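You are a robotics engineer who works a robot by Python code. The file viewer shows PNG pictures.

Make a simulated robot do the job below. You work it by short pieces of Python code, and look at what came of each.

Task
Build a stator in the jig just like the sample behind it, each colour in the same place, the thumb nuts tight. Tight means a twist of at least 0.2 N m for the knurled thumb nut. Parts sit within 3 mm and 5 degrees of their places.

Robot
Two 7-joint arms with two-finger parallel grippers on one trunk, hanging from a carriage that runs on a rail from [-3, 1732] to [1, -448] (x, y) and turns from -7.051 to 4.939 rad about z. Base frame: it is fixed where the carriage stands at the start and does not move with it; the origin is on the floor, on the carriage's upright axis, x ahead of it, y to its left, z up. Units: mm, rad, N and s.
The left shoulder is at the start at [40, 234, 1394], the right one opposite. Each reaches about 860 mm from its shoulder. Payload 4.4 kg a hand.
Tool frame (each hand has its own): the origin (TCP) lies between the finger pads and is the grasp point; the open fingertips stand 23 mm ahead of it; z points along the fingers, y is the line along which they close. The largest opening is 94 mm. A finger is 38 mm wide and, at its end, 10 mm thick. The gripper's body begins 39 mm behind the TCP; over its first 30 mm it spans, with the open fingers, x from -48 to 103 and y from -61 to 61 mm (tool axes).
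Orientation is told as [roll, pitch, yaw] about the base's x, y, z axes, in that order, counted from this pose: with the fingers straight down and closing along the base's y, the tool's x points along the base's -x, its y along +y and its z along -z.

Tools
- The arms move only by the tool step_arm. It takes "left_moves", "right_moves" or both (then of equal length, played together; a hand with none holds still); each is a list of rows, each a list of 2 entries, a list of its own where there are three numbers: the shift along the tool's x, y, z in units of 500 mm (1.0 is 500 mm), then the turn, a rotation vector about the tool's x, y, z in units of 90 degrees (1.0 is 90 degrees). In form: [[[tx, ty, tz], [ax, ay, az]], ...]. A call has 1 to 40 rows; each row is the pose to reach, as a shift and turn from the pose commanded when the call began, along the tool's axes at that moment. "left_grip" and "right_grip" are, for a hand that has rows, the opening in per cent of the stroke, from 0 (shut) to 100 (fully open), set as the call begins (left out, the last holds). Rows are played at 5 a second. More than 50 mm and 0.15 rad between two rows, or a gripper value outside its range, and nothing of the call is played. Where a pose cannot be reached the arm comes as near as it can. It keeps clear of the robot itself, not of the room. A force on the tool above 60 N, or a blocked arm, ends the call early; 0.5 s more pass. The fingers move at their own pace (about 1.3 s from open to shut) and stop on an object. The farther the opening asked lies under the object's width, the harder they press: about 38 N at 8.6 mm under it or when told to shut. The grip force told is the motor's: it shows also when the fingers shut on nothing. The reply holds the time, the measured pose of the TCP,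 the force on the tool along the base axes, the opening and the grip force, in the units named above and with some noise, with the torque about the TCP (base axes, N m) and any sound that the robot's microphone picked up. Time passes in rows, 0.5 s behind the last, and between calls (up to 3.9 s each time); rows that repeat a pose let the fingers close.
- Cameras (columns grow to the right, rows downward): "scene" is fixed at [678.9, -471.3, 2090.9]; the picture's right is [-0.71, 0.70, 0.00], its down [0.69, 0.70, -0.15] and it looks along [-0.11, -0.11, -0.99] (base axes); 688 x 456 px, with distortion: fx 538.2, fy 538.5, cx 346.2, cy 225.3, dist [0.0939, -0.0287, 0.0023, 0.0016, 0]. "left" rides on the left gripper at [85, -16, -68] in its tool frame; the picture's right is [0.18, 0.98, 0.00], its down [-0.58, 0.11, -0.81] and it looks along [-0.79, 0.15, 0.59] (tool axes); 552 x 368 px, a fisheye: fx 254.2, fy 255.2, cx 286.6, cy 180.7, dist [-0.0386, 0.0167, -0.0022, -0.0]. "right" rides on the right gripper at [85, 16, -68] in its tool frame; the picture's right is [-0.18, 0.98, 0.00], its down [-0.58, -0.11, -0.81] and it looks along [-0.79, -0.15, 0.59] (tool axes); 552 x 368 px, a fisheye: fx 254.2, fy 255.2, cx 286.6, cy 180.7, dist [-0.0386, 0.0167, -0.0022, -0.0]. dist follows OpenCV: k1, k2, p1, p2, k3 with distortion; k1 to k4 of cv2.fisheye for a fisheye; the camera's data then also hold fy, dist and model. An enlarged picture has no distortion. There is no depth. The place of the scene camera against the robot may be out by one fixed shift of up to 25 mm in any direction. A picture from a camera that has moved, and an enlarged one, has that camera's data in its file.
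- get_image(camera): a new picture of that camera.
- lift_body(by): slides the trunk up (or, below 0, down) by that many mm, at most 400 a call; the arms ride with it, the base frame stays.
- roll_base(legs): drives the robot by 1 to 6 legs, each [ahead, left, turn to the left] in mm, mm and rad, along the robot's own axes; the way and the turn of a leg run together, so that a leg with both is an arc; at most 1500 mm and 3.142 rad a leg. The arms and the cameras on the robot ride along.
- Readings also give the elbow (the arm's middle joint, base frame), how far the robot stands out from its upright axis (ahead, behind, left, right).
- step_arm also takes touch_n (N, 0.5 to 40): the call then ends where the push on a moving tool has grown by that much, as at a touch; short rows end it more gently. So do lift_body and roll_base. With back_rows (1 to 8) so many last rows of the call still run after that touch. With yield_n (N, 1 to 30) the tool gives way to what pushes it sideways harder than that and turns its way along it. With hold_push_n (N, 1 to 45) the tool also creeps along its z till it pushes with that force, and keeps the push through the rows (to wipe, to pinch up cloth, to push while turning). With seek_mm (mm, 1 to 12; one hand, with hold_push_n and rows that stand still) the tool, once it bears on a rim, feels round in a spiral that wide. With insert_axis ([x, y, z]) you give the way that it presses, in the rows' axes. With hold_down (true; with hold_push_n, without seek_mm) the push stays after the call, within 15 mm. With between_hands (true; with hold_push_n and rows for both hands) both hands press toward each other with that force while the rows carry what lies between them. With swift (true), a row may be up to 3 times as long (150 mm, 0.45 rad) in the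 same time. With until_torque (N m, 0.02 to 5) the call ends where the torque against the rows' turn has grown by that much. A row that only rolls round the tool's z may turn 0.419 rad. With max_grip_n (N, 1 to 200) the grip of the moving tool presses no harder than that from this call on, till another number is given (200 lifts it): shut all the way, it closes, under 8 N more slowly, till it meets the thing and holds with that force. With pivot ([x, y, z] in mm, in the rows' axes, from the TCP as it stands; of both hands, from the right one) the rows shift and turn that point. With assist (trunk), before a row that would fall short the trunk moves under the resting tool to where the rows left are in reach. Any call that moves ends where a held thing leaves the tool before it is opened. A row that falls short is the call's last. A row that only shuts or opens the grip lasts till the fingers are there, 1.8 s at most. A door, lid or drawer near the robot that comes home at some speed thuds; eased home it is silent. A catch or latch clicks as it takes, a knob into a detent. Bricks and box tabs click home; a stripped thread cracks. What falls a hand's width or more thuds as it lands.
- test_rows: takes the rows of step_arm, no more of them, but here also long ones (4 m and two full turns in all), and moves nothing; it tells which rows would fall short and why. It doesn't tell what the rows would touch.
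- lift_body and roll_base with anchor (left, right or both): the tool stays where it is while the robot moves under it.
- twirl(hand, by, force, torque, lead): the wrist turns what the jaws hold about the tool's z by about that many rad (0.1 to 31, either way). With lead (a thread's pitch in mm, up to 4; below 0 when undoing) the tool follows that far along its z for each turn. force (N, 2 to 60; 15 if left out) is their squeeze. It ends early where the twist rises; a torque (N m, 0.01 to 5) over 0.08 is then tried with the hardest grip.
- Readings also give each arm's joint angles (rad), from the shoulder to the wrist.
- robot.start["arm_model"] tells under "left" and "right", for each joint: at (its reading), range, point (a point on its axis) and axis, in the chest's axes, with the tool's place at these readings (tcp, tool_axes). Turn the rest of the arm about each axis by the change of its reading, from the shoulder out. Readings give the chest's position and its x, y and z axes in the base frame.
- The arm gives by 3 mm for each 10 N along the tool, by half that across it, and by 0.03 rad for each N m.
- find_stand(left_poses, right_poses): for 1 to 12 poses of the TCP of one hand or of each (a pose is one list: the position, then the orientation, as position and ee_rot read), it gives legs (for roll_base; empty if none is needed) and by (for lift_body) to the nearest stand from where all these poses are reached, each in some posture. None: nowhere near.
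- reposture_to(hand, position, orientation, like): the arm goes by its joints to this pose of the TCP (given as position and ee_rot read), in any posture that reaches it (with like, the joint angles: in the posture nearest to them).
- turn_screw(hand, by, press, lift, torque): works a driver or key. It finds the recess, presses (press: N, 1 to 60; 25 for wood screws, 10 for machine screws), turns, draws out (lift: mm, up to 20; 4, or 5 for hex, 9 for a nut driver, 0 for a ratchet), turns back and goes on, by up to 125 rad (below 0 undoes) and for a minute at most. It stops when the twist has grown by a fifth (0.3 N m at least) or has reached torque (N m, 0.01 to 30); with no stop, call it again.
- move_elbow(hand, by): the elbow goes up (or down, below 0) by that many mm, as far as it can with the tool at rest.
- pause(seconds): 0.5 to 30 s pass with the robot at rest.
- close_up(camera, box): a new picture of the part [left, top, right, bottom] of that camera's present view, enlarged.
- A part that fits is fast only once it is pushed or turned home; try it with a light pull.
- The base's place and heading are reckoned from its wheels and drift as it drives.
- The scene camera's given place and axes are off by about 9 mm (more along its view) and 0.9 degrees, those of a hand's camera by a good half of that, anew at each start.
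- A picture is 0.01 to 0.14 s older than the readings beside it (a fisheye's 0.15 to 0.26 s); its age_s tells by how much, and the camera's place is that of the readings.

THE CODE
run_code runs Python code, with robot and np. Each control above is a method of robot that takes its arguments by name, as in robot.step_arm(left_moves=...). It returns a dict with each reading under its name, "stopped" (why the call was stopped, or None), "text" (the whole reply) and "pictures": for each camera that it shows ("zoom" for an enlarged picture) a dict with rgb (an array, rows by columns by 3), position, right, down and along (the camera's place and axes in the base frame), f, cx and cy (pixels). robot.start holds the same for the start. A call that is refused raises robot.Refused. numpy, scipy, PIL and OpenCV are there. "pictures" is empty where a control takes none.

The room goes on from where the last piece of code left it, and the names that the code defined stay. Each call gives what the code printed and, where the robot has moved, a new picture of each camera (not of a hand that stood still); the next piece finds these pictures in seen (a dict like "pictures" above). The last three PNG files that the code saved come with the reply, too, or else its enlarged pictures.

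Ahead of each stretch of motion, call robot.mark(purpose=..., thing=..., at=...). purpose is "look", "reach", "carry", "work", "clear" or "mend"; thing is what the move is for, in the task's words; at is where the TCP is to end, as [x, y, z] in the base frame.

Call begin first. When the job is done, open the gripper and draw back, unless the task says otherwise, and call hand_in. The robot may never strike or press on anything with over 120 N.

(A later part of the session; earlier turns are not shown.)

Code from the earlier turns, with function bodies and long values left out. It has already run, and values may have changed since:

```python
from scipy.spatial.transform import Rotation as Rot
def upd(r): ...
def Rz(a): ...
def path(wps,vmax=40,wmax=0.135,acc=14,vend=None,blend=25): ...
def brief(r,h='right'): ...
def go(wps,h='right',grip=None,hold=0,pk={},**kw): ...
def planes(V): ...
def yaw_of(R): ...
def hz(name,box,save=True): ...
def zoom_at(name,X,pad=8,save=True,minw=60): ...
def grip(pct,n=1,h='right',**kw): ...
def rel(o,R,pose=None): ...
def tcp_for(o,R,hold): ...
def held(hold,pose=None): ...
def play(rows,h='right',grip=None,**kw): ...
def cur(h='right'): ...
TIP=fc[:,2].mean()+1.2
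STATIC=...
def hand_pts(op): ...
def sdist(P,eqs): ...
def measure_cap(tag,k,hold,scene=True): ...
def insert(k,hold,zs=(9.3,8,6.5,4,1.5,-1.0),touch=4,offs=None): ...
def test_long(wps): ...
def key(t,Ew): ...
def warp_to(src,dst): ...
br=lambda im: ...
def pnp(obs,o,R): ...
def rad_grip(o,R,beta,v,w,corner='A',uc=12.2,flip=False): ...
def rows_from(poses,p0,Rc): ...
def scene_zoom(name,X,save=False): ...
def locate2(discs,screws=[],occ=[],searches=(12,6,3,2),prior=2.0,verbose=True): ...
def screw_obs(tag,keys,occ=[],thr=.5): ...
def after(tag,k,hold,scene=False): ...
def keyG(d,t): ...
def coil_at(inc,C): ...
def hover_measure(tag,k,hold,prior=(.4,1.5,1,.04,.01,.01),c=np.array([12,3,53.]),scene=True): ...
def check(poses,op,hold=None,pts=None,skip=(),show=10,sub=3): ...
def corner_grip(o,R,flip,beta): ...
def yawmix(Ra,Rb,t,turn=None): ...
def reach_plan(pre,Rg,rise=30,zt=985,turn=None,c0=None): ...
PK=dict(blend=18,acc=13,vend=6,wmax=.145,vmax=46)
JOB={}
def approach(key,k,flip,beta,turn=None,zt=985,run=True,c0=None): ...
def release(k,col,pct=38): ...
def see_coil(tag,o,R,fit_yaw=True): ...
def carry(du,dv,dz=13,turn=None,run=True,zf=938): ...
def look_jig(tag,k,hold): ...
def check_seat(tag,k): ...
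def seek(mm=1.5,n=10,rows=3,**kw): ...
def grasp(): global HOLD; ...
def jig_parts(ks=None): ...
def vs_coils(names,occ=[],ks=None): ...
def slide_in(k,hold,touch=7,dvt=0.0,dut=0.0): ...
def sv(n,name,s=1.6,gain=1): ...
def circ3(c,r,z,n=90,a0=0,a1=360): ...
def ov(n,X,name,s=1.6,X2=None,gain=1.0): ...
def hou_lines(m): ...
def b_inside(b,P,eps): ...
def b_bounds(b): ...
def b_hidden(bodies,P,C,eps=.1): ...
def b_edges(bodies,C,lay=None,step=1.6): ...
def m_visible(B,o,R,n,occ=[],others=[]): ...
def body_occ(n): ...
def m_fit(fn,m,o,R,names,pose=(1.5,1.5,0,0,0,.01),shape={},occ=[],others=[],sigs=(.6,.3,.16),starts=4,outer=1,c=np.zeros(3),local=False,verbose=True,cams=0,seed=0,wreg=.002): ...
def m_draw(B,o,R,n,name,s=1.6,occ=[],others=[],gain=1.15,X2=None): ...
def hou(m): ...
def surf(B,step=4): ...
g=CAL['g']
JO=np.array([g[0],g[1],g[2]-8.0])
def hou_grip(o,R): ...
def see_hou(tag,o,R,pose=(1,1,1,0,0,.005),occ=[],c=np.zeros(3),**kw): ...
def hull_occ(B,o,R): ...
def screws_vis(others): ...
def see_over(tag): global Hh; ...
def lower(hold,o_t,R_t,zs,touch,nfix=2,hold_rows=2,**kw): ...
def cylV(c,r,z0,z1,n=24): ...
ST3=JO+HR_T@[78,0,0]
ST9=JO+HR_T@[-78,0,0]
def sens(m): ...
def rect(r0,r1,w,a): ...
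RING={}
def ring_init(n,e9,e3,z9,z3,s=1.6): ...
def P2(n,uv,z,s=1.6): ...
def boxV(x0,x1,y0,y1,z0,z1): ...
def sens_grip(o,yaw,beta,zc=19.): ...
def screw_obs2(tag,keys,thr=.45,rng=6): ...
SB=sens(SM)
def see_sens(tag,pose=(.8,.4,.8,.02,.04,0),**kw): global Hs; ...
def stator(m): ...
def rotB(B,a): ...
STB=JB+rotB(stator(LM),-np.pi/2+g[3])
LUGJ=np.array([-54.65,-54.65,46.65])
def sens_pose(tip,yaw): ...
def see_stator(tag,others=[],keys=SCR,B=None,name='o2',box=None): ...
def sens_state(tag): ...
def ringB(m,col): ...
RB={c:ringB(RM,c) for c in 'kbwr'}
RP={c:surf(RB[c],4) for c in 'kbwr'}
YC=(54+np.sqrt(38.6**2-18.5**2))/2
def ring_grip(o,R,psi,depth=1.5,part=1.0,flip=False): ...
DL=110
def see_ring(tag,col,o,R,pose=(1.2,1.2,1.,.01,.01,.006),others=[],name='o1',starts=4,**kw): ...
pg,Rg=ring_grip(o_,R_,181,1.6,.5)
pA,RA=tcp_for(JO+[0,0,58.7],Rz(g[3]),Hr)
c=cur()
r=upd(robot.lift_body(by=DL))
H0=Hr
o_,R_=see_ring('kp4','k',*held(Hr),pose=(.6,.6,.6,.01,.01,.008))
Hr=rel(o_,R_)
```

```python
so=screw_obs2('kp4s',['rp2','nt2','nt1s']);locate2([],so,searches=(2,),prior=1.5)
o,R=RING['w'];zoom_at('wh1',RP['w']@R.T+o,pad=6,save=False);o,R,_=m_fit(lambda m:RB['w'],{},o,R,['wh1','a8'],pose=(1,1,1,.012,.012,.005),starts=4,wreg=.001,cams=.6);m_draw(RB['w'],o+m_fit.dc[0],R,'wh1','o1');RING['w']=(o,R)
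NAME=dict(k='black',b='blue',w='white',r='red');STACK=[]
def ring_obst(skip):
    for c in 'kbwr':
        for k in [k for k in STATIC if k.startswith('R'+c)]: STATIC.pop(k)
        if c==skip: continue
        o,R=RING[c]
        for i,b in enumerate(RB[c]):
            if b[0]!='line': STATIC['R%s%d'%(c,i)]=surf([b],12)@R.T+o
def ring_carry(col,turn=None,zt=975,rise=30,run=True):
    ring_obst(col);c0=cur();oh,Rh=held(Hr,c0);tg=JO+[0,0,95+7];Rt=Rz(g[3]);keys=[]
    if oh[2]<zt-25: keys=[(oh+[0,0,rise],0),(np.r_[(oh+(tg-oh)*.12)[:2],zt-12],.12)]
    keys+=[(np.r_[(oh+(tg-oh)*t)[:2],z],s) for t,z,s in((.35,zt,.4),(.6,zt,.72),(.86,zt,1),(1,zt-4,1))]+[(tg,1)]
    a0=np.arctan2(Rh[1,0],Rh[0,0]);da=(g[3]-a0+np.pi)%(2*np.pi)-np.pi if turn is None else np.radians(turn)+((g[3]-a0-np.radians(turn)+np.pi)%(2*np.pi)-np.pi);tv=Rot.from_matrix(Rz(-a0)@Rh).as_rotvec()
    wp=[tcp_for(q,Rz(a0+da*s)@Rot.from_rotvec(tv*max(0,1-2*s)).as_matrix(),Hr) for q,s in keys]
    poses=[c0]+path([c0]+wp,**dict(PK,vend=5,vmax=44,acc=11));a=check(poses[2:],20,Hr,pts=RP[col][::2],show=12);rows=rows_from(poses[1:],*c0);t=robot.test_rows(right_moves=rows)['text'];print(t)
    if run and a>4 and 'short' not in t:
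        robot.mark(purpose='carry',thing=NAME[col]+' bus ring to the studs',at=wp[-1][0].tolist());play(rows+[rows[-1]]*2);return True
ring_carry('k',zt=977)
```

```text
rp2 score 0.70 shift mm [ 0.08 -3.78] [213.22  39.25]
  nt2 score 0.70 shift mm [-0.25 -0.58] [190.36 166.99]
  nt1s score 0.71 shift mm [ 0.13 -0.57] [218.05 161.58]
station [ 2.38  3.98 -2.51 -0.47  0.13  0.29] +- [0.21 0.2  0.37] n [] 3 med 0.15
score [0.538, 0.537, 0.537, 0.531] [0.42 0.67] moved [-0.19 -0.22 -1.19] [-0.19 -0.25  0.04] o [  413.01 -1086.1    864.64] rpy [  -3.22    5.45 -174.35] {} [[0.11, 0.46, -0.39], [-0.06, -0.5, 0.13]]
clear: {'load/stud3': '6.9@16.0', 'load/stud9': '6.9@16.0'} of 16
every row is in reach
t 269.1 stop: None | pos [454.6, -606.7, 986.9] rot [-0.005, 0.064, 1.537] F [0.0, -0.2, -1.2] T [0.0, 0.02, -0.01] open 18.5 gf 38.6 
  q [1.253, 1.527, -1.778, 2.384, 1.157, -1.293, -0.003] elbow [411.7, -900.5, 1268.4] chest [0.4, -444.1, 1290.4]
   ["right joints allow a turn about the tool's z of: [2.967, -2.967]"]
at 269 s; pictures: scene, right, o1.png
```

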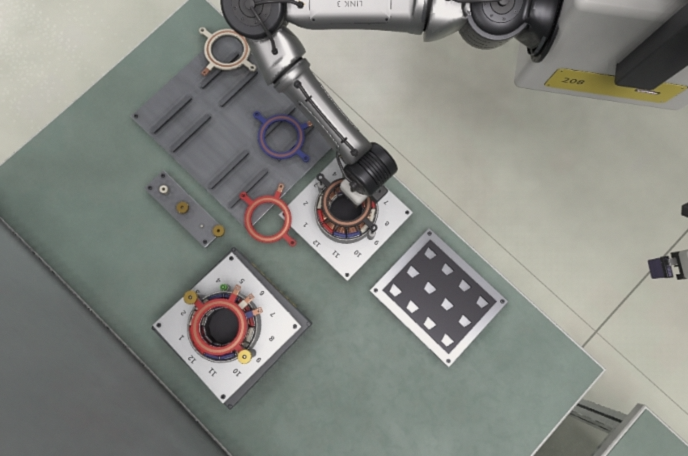

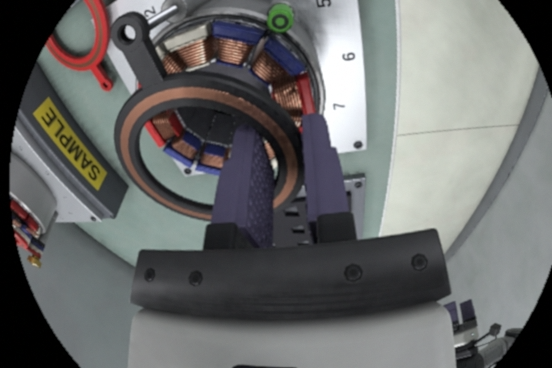

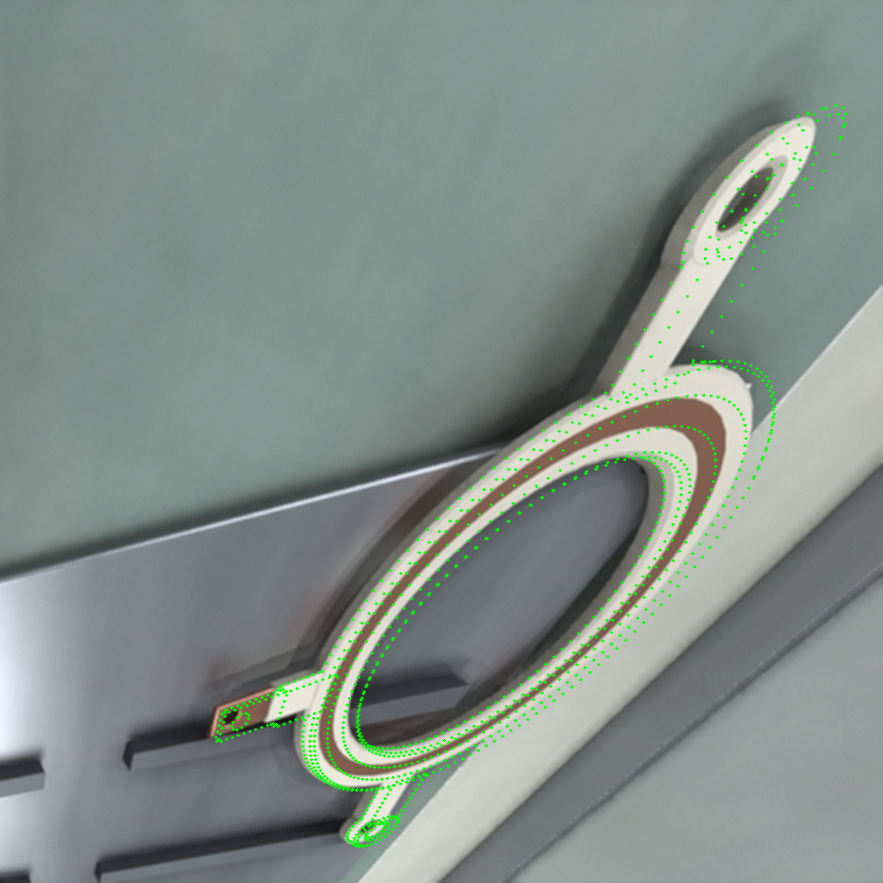

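```python
SENS_B=[(b[0],(LUGJ[0],LUGJ[1]),[(r,z+LUGJ[2]-14) for r,z in b[2]]) for b in SB[1:]]
STB2=STB+SENS_B
def stackB():
    B=list(STB2)
    for i,c in enumerate(STACK):
        z=58.65+5*i
        for b in RB[c]: B.append((b[0],b[1],[(r,q+z) for r,q in b[2]]) if b[0]!='box' else ('box',b[1],b[2]+z,b[3]+z))
    return B
def ring_state(tag,col,scene=True):
    global Hr
    oh,Rh=held(Hr);so=screw_obs(tag,screws_vis([(RB[col],oh,Rh)]))
    if so: locate2([],so,searches=(2,),prior=1.5)
    o_,R_=see_ring(tag+'r',col,*held(Hr),pose=(.4,.4,.4,.006,.006,.006),others=[(STB[-5:-1],JO,np.eye(3))],starts=3);Hr=rel(o_,R_)
    hz(tag+'c',[105,0,330,185],save=False);B=stackB();ot=[(RB[col],o_,R_)]
    oj,Rj,_=m_fit(lambda m:B,{},JO,np.eye(3),[tag+'c'],pose=(.8,.8,.8,0,0,.003),others=ot,starts=4);m_draw(B,oj,Rj,tag+'c','o2',others=ot)
    Rt=Rj@Rz(g[3]);print('ring vs jig',o_-oj,'deg',np.degrees(Rot.from_matrix(R_@Rt.T).as_rotvec()),'ear9',o_+R_@[0,78,0]-(oj+Rt@[0,78,0]),'ear3',o_+R_@[0,-78,0]-(oj+Rt@[0,-78,0]))
    if scene:
        scene_zoom(tag+'S',JO+[0,0,80]);o2=o_-oj+JO;o3,R3,_=m_fit(lambda m:RB[col],{},o2,Rj.T@R_,[tag+'S'],pose=(.8,.8,0,0,0,.006),starts=2,wreg=.001);m_draw(RB[col],o3,R3,tag+'S','o3',1.8,gain=1.3)
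        print('scene: ear9',o3+R3@[0,78,0]-ST9,'ear3',o3+R3@[0,-78,0]-ST3)
    return oj,Rt
oj,Rt=ring_state('kq1','k')
```

```text
j78 score 0.73 shift mm [-0.11  1.57]
  j1011 score 0.74 shift mm [-0.85  1.24]
station [-0.43 -0.2  -1.73 -0.13 -0.74  0.96] +- [0.24 0.27 0.27] n [] 2 med 0.09
score [0.616, 0.616, 0.616] [0.62] moved [-0.04 -0.05 -0.18] [ 0.12  0.14 -0.05] o [ 497.93 -609.23  967.62] rpy [ 0.14 -0.04 -0.03] {} 
score [0.546, 0.546, 0.546, 0.546] [0.55] moved [-0.72 -0.54  0.19] [0. 0. 0.] o [ 500.36 -607.29  863.25] rpy [0. 0. 0.] {} 
ring vs jig [ -2.43  -1.94 104.37] deg [ 0.14 -0.04 -0.07] ear9 [ -2.34  -1.94 104.55] ear3 [ -2.53  -1.94 104.18]
score [0.644, 0.644] [0.65] moved [-0.37 -0.76  0.  ] [0.   0.   0.04] o [ 498.28 -609.45  967.43] rpy [ 0.14 -0.04  0.01] {} 
scene: ear9 [ -2.76  -2.7  104.55] ear3 [ -2.84  -2.7  104.18]
at 269 s; pictures: o1.png, o2.png, o3.png
```

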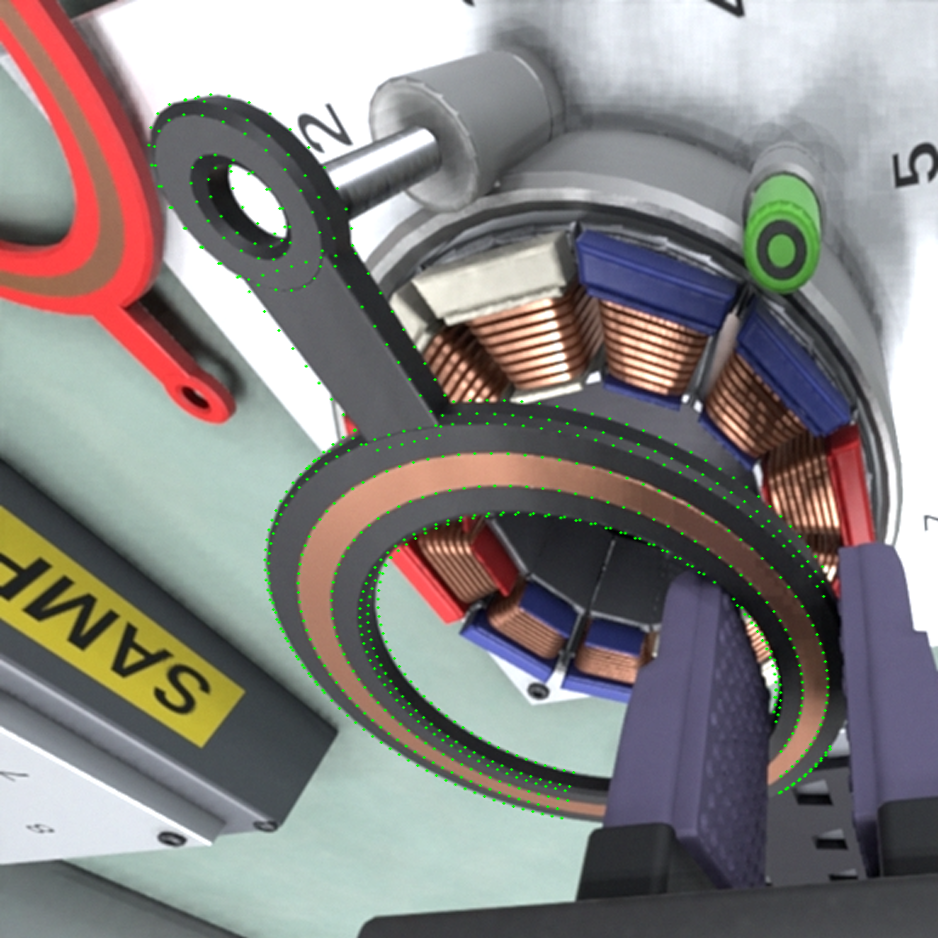

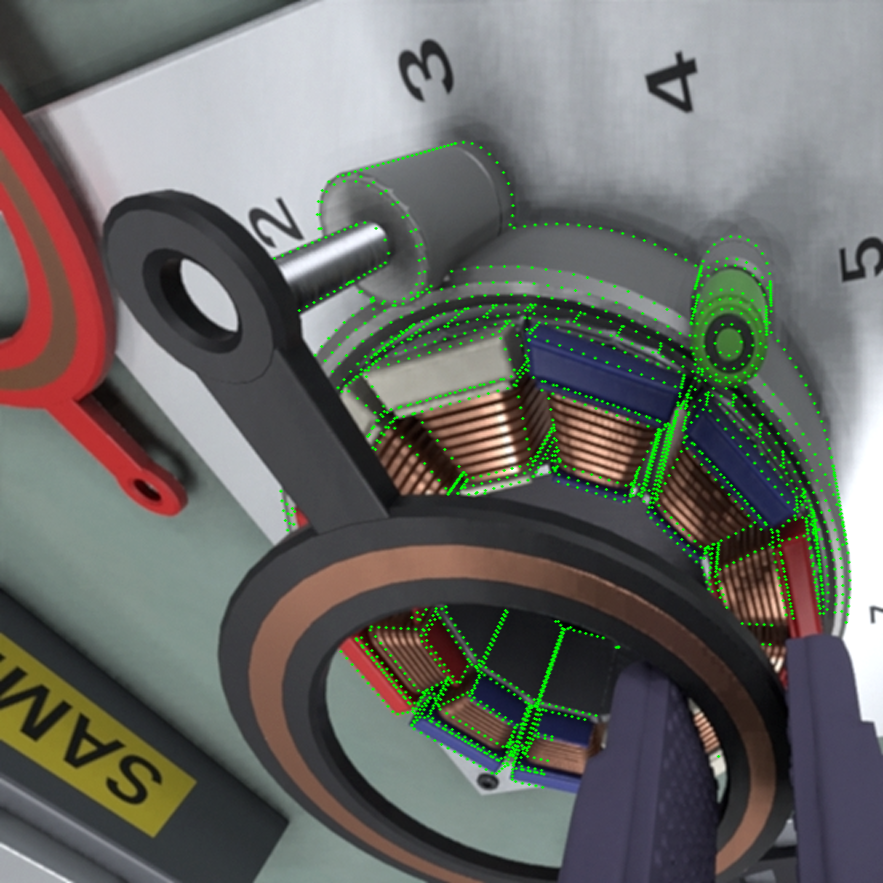

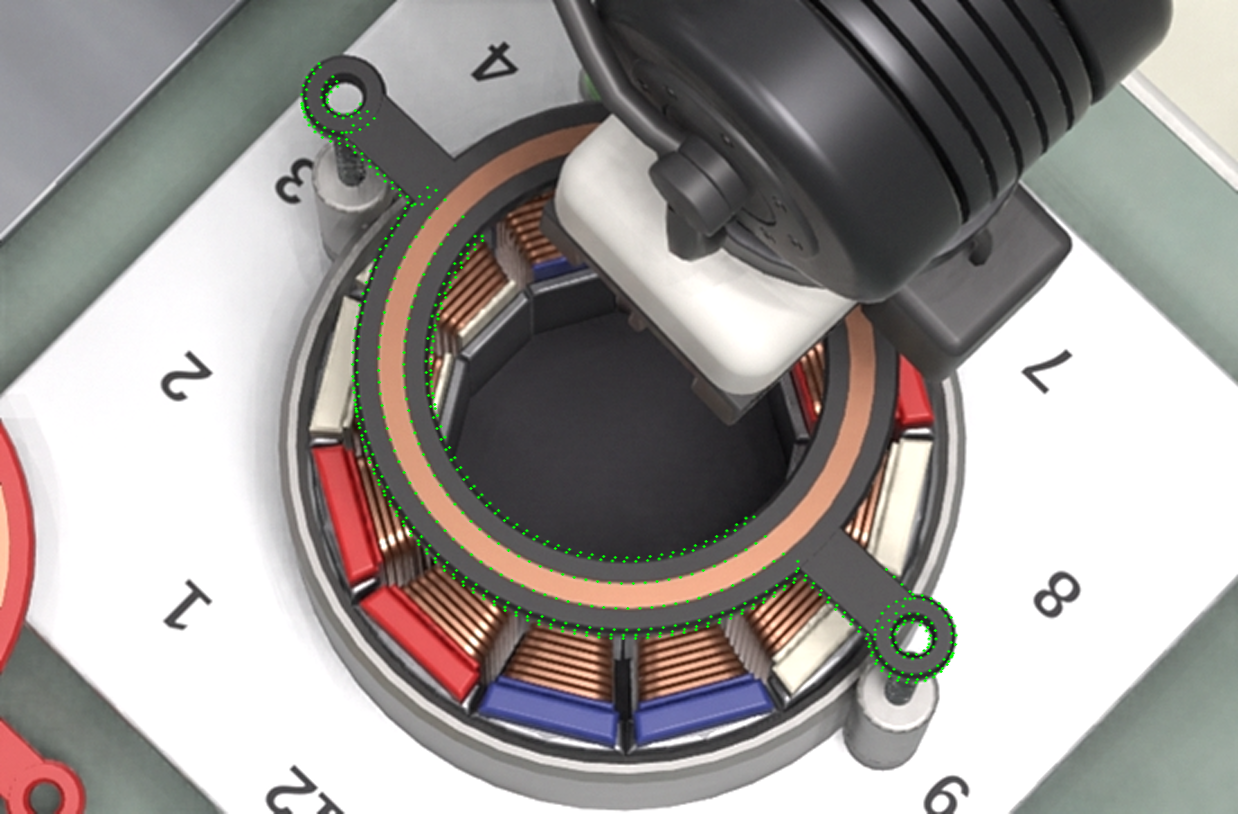

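```python
robot.mark(purpose='carry',thing='black bus ring down the studs',at=tcp_for(oj+[0,0,61],Rt,Hr)[0].tolist())
r=lower(Hr,oj+[.2,.35,0],Rt,[103,100.5,98,96,94,91.5,88,83,78,73,68.5,65,62.5,61.3],5,hold_rows=1)
oj,Rt=ring_state('kq2','k')
```

```text
t 272.3 stop: None | pos [457.1, -604.8, 944.9] rot [-0.007, 0.061, 1.537] F [0.7, -0.2, 1.9] T [0.07, 0.08, 0.04] open 18.5 gf 38.1 
  q [1.21, 1.457, -1.868, 2.3, 1.065, -1.192, 0.031] elbow [427.0, -883.0, 1260.6] chest [1.7, -444.6, 1293.3]
   ["right joints allow a turn about the tool's z of: [2.967, -2.967]"]
  j78 score 0.72 shift mm [0.22 1.33]
station [ 0.04 -0.83 -1.02 -0.11 -0.04  0.03] +- [0.31 1.15 0.96] n [] 1 med 0.01
score [0.583, 0.583, 0.583] [0.58] moved [-0.02  0.02 -0.04] [-0.02 -0.02 -0.  ] o [ 501.44 -608.33  925.62] rpy [ 0.29  0.06 -0.01] {} 
score [0.492, 0.492, 0.492, 0.491] [0.5] moved [ 0.16 -1.39  0.13] [ 0.    0.   -0.04] o [ 501.24 -608.14  863.2 ] rpy [ 0.    0.   -0.04] {} 
ring vs jig [ 0.2  -0.19 62.42] deg [ 0.29  0.06 -0.  ] ear9 [ 0.21 -0.19 62.82] ear3 [ 0.2  -0.19 62.03]
score [0.666, 0.665] [0.67] moved [ 0.32 -0.17  0.  ] [0.   0.   0.19] o [ 501.6  -607.12  925.48] rpy [0.29 0.06 0.22] {} 
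scene: ear9 [ 0.28 -0.37 62.82] ear3 [ 0.77 -0.36 62.03]
at 272 s; pictures: scene, right, o1.png, o2.png, o3.png
```

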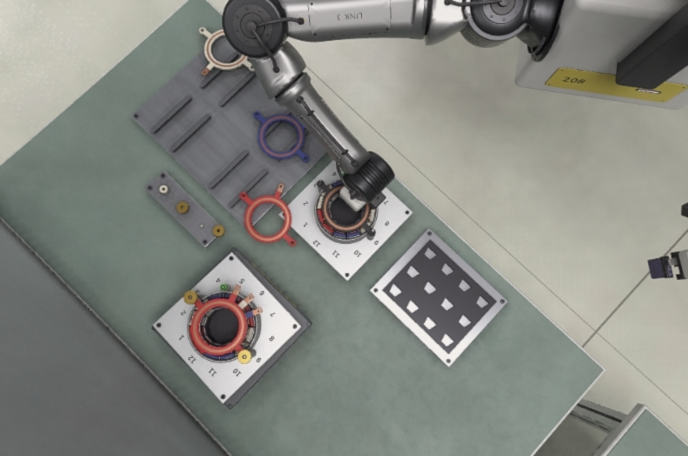

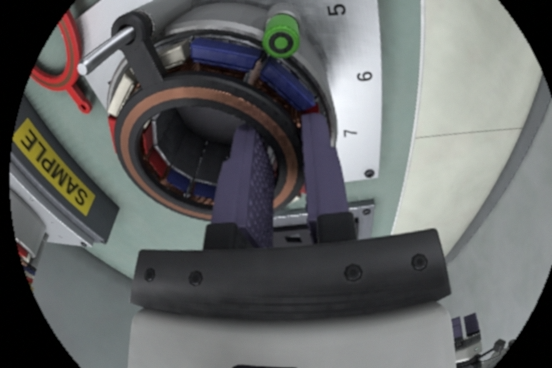

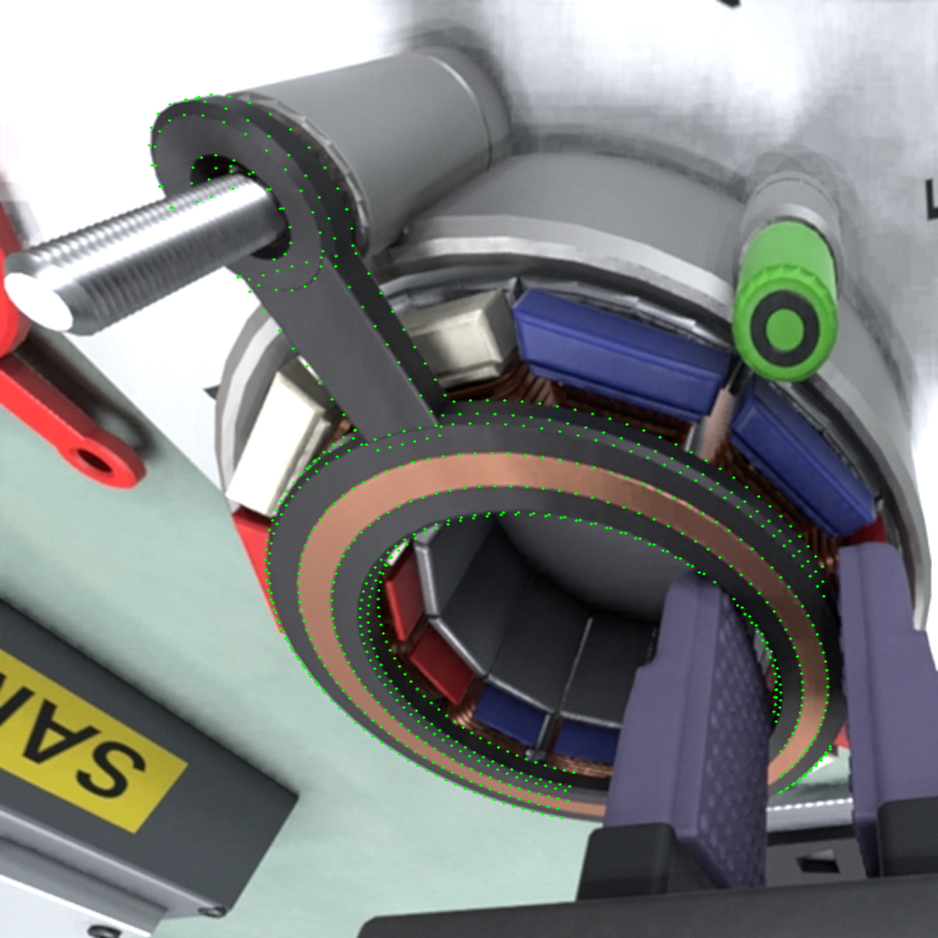

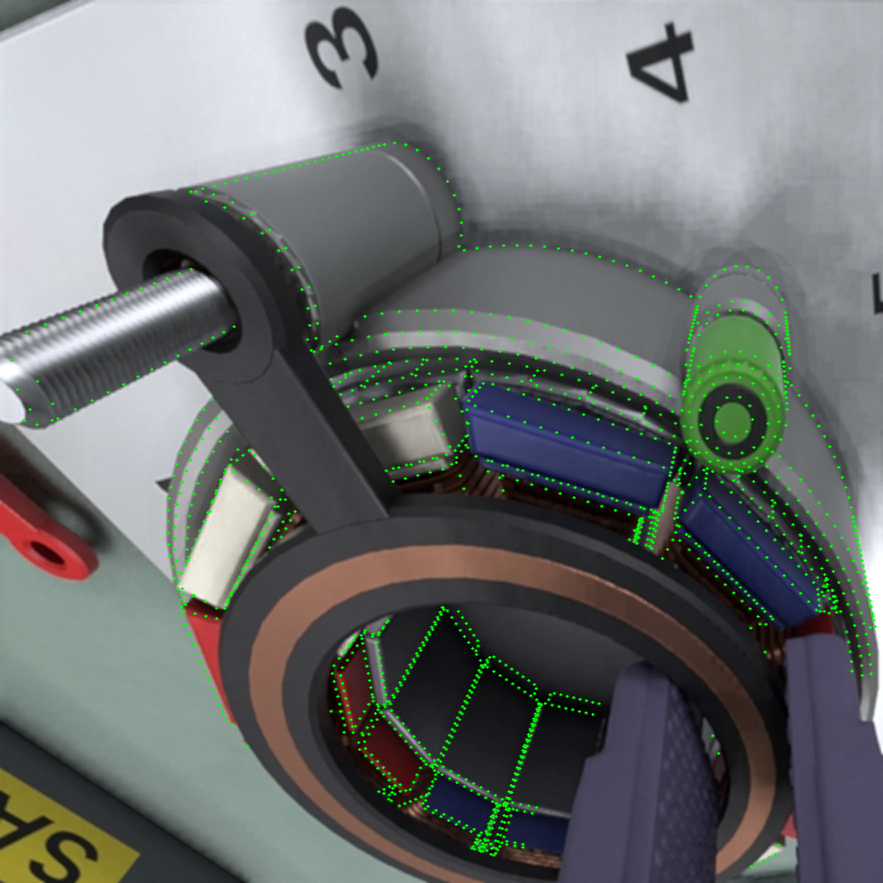

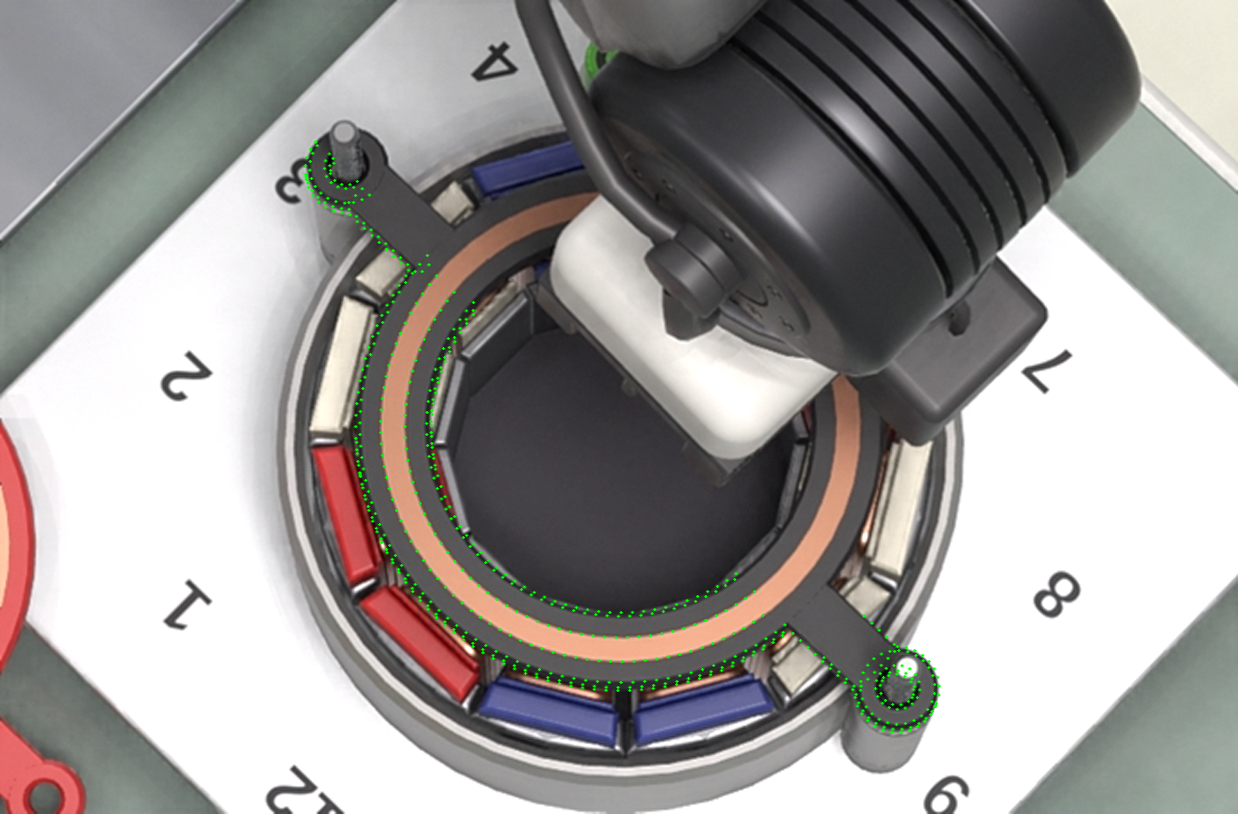

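```python
def ring_release(col,tag,up=0.8,pct=32):
    robot.mark(purpose='clear',thing=NAME[col]+' bus ring',at=(cur()[0]+[0,0,45]).tolist());p0,Rt=cur()
    r=play(rows_from([(p0+[0,0,up],Rt)]*4,p0,Rt),grip=pct)
    z=58.65+5*len(STACK);hz(tag+'c',[105,0,330,225],save=False);B=stackB();ot=[(RB[col],JO+[0,0,z],Rz(g[3]))]
    so=screw_obs(tag,screws_vis(ot))
    if so: locate2([],so,searches=(2,),prior=1.5)
    oj,Rj,_=m_fit(lambda m:B,{},JO,np.eye(3),[tag+'c'],pose=(.8,.8,.8,0,0,.003),others=ot,starts=4)
    o_,R_=see_ring(tag+'r',col,oj+[0,0,z],Rj,pose=(.5,.5,1.2,.008,.008,.005),others=[(STB[-5:-1],oj,Rj)],starts=4);print('seat',o_-oj,'nominal z',z,'deg',np.degrees(Rot.from_matrix(R_@Rj.T).as_rotvec()))
    STACK.append(col);RING[col]=(JO+[0,0,z],Rz(g[3]))
ring_release('k','kr1')
```

```text
t 273.7 stop: None | pos [457.4, -604.7, 944.9] rot [-0.005, 0.063, 1.538] F [0.0, -0.1, 0.0] T [0.0, 0.01, 0.0] open 29.8 gf 0.1 
  q [1.21, 1.457, -1.866, 2.3, 1.065, -1.192, 0.03] elbow [427.0, -883.0, 1260.6] chest [1.6, -444.5, 1293.2]
   ["right joints allow a turn about the tool's z of: [2.967, -2.967]"]
score [0.511, 0.511, 0.511, 0.51] [0.52] moved [ 0.1  -0.59  1.06] [ 0.    0.   -0.04] o [ 501.18 -607.34  864.13] rpy [ 0.    0.   -0.04] {} 
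score [0.584, 0.584, 0.584, 0.584] [0.58] moved [ 0.01 -0.14  0.63] [ 0.04 -0.09  0.04] o [ 501.19 -607.48  923.41] rpy [ 0.04 -0.09 -0.  ] {} 
seat [ 0.01 -0.14 59.28] nominal z 58.65 deg [ 0.04 -0.09  0.04]
at 274 s; pictures: scene, right, o1.png
```

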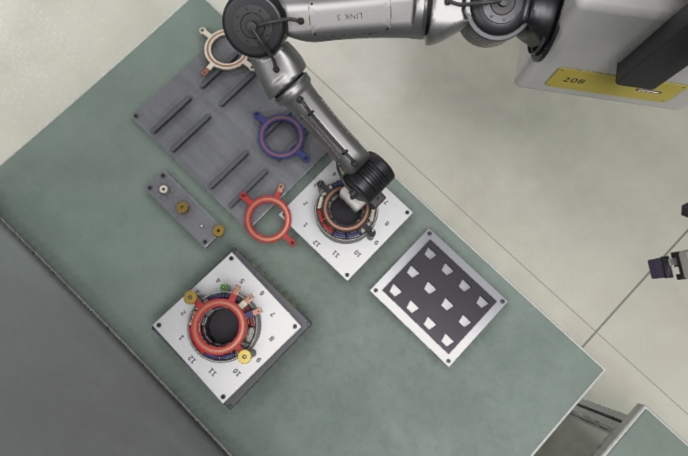

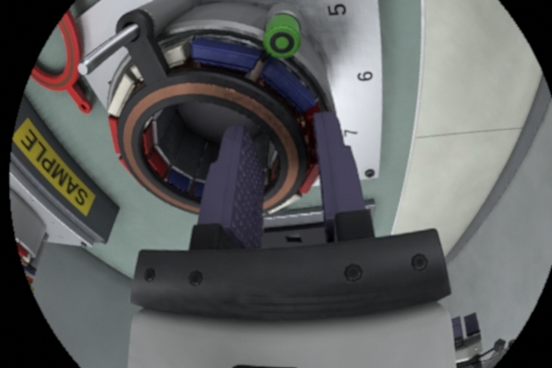

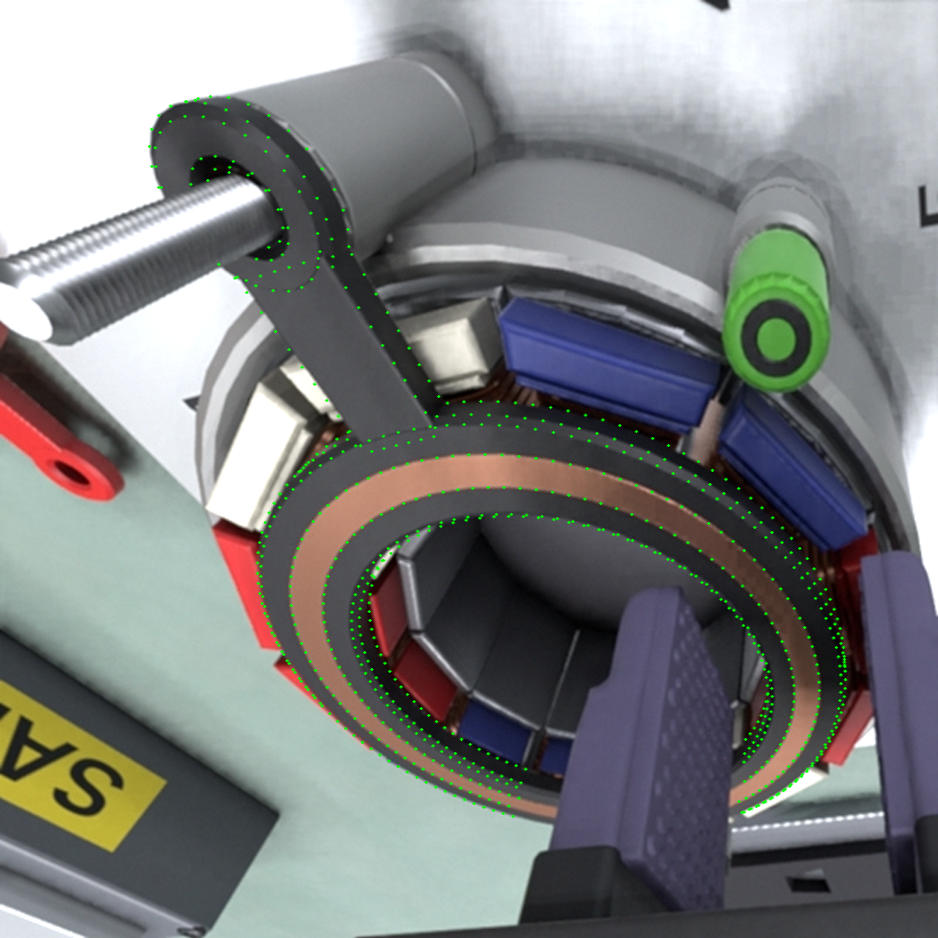

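```python
STATIC['js12']=cylV((601.1,-706.8),4.5,860,865.6,8)
def grip_room(col,psi,depth=1.5,op=29,flip=False):
    o,R=RING[col];pg,Rg=ring_grip(o,R,psi,depth,1,flip);F,Bd=hand_pts(op);W=F@Rg.T+pg;W2=Bd@Rg.T+pg;out={}
    for k,V in STATIC.items():
        if k in('R%s0'%col,) or np.linalg.norm(V.mean(0)[:2]-pg[:2])>420 and k!='table': continue
        e=[PL.setdefault((k,V.tobytes()[:48]),None) if False else planes(V)];out[k]=min(sdist(W,e),sdist(W2,e))
    return sorted([(round(float(d),1),k) for k,d in out.items()])[:3]
ring_obst(None)
for col,L in(('b',(0,184,187,190,193)),('w',(0,20,40,130,140,215,225,235,310,330)),('r',(125,135,145,155,165,240))):
    for psi in L: print(col,psi,grip_room(col,psi))
```

```text
b 0 [(7.5, 'ringplate'), (7.8, 'rib10'), (9.4, 'rib00')]
b 184 [(0.4, 'rib10'), (2.7, 'Rb6'), (4.3, 'Rb7')]
b 187 [(-1.7, 'rib10'), (5.8, 'Rb6'), (6.5, 'Rb7')]
b 190 [(-1.7, 'rib10'), (7.5, 'ringplate'), (9.0, 'Rb6')]
b 193 [(-1.7, 'rib10'), (7.5, 'ringplate'), (12.1, 'Rb6')]
w 0 [(1.4, 'ringplate'), (3.9, 'table'), (6.6, 'rs2')]
w 20 [(1.7, 'ringplate'), (3.6, 'table'), (4.8, 'rs2')]
w 40 [(1.7, 'ringplate'), (3.7, 'table'), (7.8, 'rs2')]
w 130 [(3.5, 'ringplate'), (9.7, 'table'), (16.7, 'Rw2')]
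w 140 [(4.0, 'ringplate'), (10.2, 'table'), (13.6, 'rib30')]
w 215 [(-2.1, 'rib30'), (7.2, 'ringplate'), (12.0, 'Rw6')]
w 225 [(-2.4, 'rib30'), (6.8, 'ringplate'), (13.0, 'table')]
w 235 [(-2.8, 'rib30'), (6.3, 'ringplate'), (12.0, 'Rw4')]
w 310 [(-3.3, 'rib30'), (2.6, 'ringplate'), (8.1, 'table')]
w 330 [(-1.2, 'rib30'), (1.8, 'ringplate'), (5.9, 'table')]
r 125 [(-2.1, 'plate'), (1.1, 'js12'), (7.7, 'table')]
r 135 [(-1.3, 'plate'), (3.2, 'js12'), (8.3, 'table')]
r 145 [(0.3, 'plate'), (4.4, 'js12'), (8.9, 'table')]
r 155 [(0.6, 'plate'), (4.9, 'js12'), (7.9, 'ringplate')]
r 165 [(0.3, 'plate'), (3.6, 'js12'), (7.5, 'ringplate')]
r 240 [(4.7, 'ringplate'), (6.8, 'Rr4'), (9.8, 'rib01')]
at 274 s; pictures: none, as the robot has not moved
```

```python
def ring_approach(col,psi,flip,turn=None,zt=990,up=22,pct=35,run=True):
    ring_obst(None);pg,Rg=ring_grip(*RING[col],psi,1.5,1,flip);pre=pg-Rg[:,2]*up;JOB.update(col=col,psi=psi,flip=flip);H_=rel(*RING[col],(pg,Rg));pA,RA=tcp_for(JO+[0,0,58.65+5*len(STACK)],Rz(g[3]),H_);print(pg,yaw_of(Rg),'->',pA,yaw_of(RA))
    c0=cur();wp=reach_plan(pre,Rg,rise=max(25,990-c0[0][2]),zt=zt,turn=turn,c0=c0);wp[3]=(wp[3][0]-[0,0,22],wp[3][1]);poses=[c0]+path([c0]+wp,**PK);a=check(poses[2:],33,show=12)
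    rows=rows_from(poses[1:],*c0);t=robot.test_rows(right_moves=rows)['text'];print(t)
    ok=test_long(wp+[(pg,Rg),(pg+[0,0,60],Rg),((pg+pA)/2+[0,0,85],yawmix(Rg,RA,.5,JOB.get('turn2'))),(pA+[0,0,45],RA),(pA,RA)])
    if run and ok and a>4 and 'short' not in t:
        robot.mark(purpose='reach',thing=NAME[col]+' bus ring',at=pre.tolist());play(rows+[rows[-1]]*2,grip=pct)
        so=screw_obs(col+'p1',screws_vis([(RB[col],*RING[col])]))
        if so: locate2([],so,searches=(2,),prior=1.5)
        JOB['seen']=see_ring(col+'p1a',col,*RING[col],pose=(1.5,1.5,1.5,.012,.012,.006),starts=6);return True
ring_approach('b',0,True)
```

```text
[ 519.75 -839.62  886.38] [ 0.02  0.22 91.79] -> [ 545.02 -605.72  946.14] [ 0.    0.   90.04]
clear: {'finger/stud3': '9.5@2.7'} of 10
every row is in reach
every row is in reach
t 276.6 stop: None | pos [520.8, -839.3, 909.5] rot [0.001, 0.009, 1.605] F [-0.1, 0.1, 0.1] T [-0.02, -0.03, 0.01] open 32.6 gf 0.1 
  q [1.269, 1.827, -2.04, 1.85, 1.4, -0.827, -0.93] elbow [320.2, -958.8, 1296.0] chest [0.5, -445.7, 1290.3]
   ["right joints allow a turn about the tool's z of: [4.014, -2.094]"]
  ringplate score 0.71 shift mm [ 0.88 -0.19]
station [ 0.61  0.35 -0.11  0.01 -0.03 -0.06] +- [0.78 1.1  0.74] n [] 1 med 0.01
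score [0.511, 0.511, 0.511, 0.511] [0.51] moved [0.86 0.3  1.5 ] [0.09 0.05 0.09] o [ 476.71 -841.78  868.47] rpy [-0.13  0.07  1.88] {}
at 277 s; pictures: scene, right, o1.png
```

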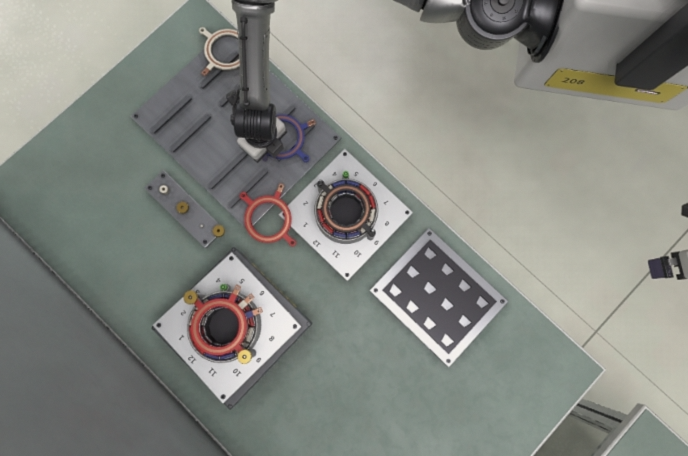

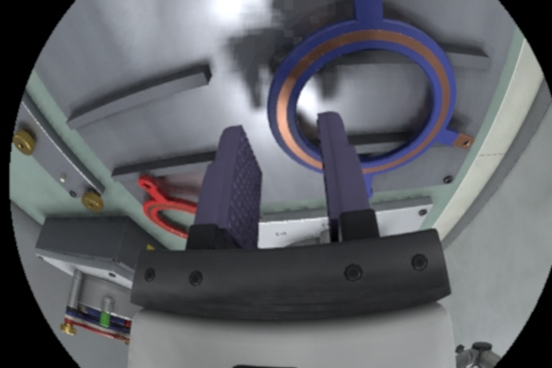

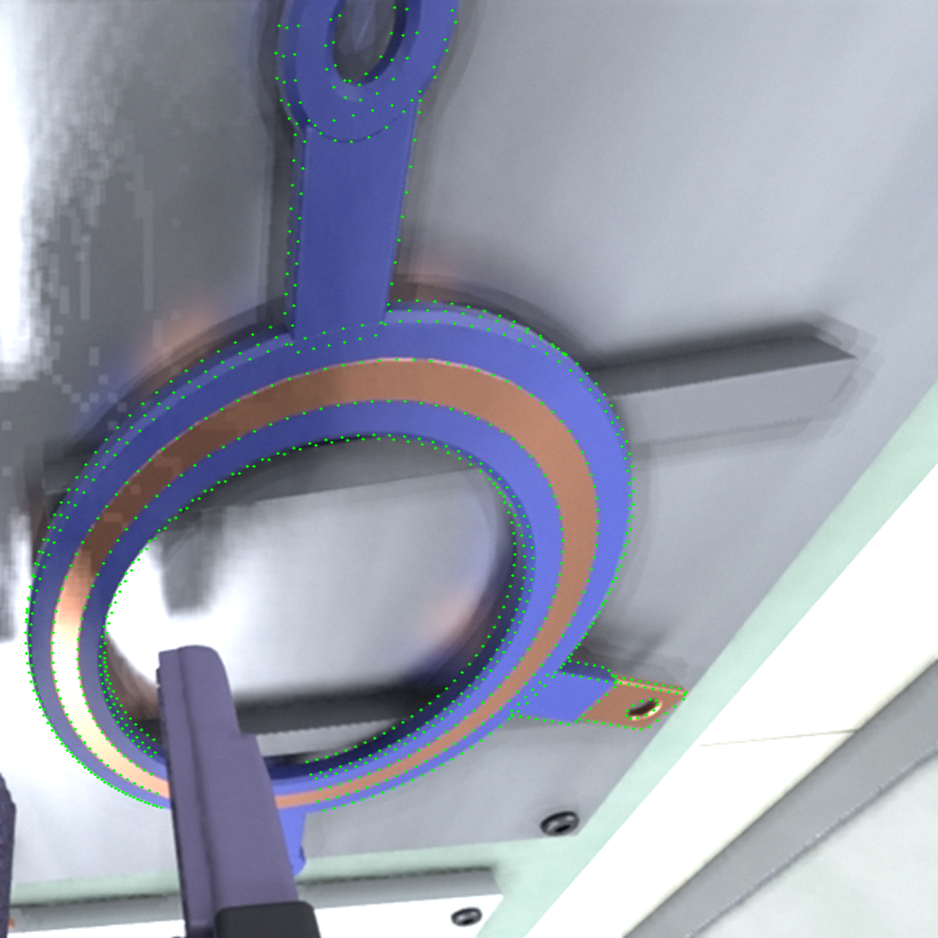

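```python
print('black in tool',Hr[0],Hr[1][:,2])
hz('sam2',[50,265,135,345],save=False);hz('nu3',[5,120,115,220],save=False);sv('sam2','o2');sv('nu3','o3')
XO=Hr[0][0]+(TIP-Hr[0][2])*Hr[1][0,2]/Hr[1][2,2];print('pad middle x',XO)
def ring_grip(o,R,psi,depth=1.5,part=1.0,flip=False):
    e=R@Rz(np.radians(psi))[:,0];n=R[:,2];y=-e if flip else e
    up=np.array([0,0,1.]);up-=y*(up@y);up/=np.linalg.norm(up);nn=up+(n-up)*part;nn/=np.linalg.norm(nn)
    Rt=np.c_[np.cross(y,-nn),y,-nn];return o+e*YC-n*depth+nn*TIP-Rt[:,0]*XO,Rt
def ring_grasp(depth=.8):
    global Hr
    col,psi,flip=[JOB[a] for a in('col','psi','flip')];o_,R_=JOB['seen'];pg,Rg=ring_grip(o_,R_,psi,depth,1,flip);Hr=rel(o_,R_,(pg,Rg))
    robot.mark(purpose='reach',thing=NAME[col]+' bus ring',at=pg.tolist());r=go([(pg,Rg)],pk=dict(acc=5,vend=3,vmax=5),touch_n=5,hold=1)
    o_,R_=see_ring(col+'p2',col,*held(Hr),pose=(1,1,1,.005,.005,.005));c=cur();d=R_.T@(c[0]+c[1]@[XO,0,TIP]-o_);print('fingertip middle',Rz(np.radians(-psi))@d,'want',[YC,0,-depth]);Hr=rel(o_,R_)
    if r['stopped'] or d[2]>0.8: return False
    r=grip(0);o_,R_=see_ring(col+'p3',col,*held(Hr),pose=(1,1,1,.015,.015,.015),starts=6);Hr=rel(o_,R_);c=cur();print('fingertip middle',Rz(np.radians(-psi))@R_.T@(c[0]+c[1]@[XO,0,TIP]-o_),'tool z in ring',R_.T@c[1][:,2]);return 17<r['right_opening']<21
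ok=ring_grasp()
```

```text
black in tool [ -0.79 -43.89  18.87] [ 0.06 -0.01 -1.  ]
pad middle x -0.9235539658007764
t 278.2 stop: None | pos [519.8, -840.7, 888.5] rot [-0.006, 0.005, 1.604] F [0.1, -0.8, 0.1] T [0.03, -0.02, 0.01] open 32.6 gf 0.1 
  q [1.246, 1.789, -2.087, 1.817, 1.396, -0.747, -0.916] elbow [329.9, -953.0, 1294.4] chest [0.5, -445.6, 1290.3]
   ["right joints allow a turn about the tool's z of: [3.84, -2.094]"]
score [0.485, 0.485, 0.485, 0.485] [0.49] moved [ 0.95  0.08 -0.32] [ 0.06  0.11 -0.04] o [ 475.51 -841.9   867.82] rpy [-0.13 -0.17  1.93] {} 
fingertip middle [42.98 -0.02 -0.39] want [np.float64(43.93893444110343), 0, -0.8]
t 279.0 stop: None | pos [519.8, -840.7, 888.4] rot [-0.006, 0.005, 1.604] F [0.2, 0.4, -0.9] T [-0.01, 0.0, -0.01] open 18.8 gf 37.8 
  q [1.246, 1.789, -2.087, 1.817, 1.396, -0.747, -0.916] elbow [329.9, -953.0, 1294.4] chest [0.5, -445.7, 1290.3]
   ["right joints allow a turn about the tool's z of: [3.84, -2.094]"]
score [0.474, 0.474, 0.474, 0.474] [0.48] moved [-1.47 -0.68 -0.  ] [-0.04  0.19  0.57] o [ 474.03 -842.58  867.83] rpy [-0.15  0.01  2.52] {} 
fingertip middle [44.48  0.17 -0.25] tool z in ring [ 0.01 -0.   -1.  ]
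at 279 s; pictures: scene, right, o2.png, o3.png, o1.png
```

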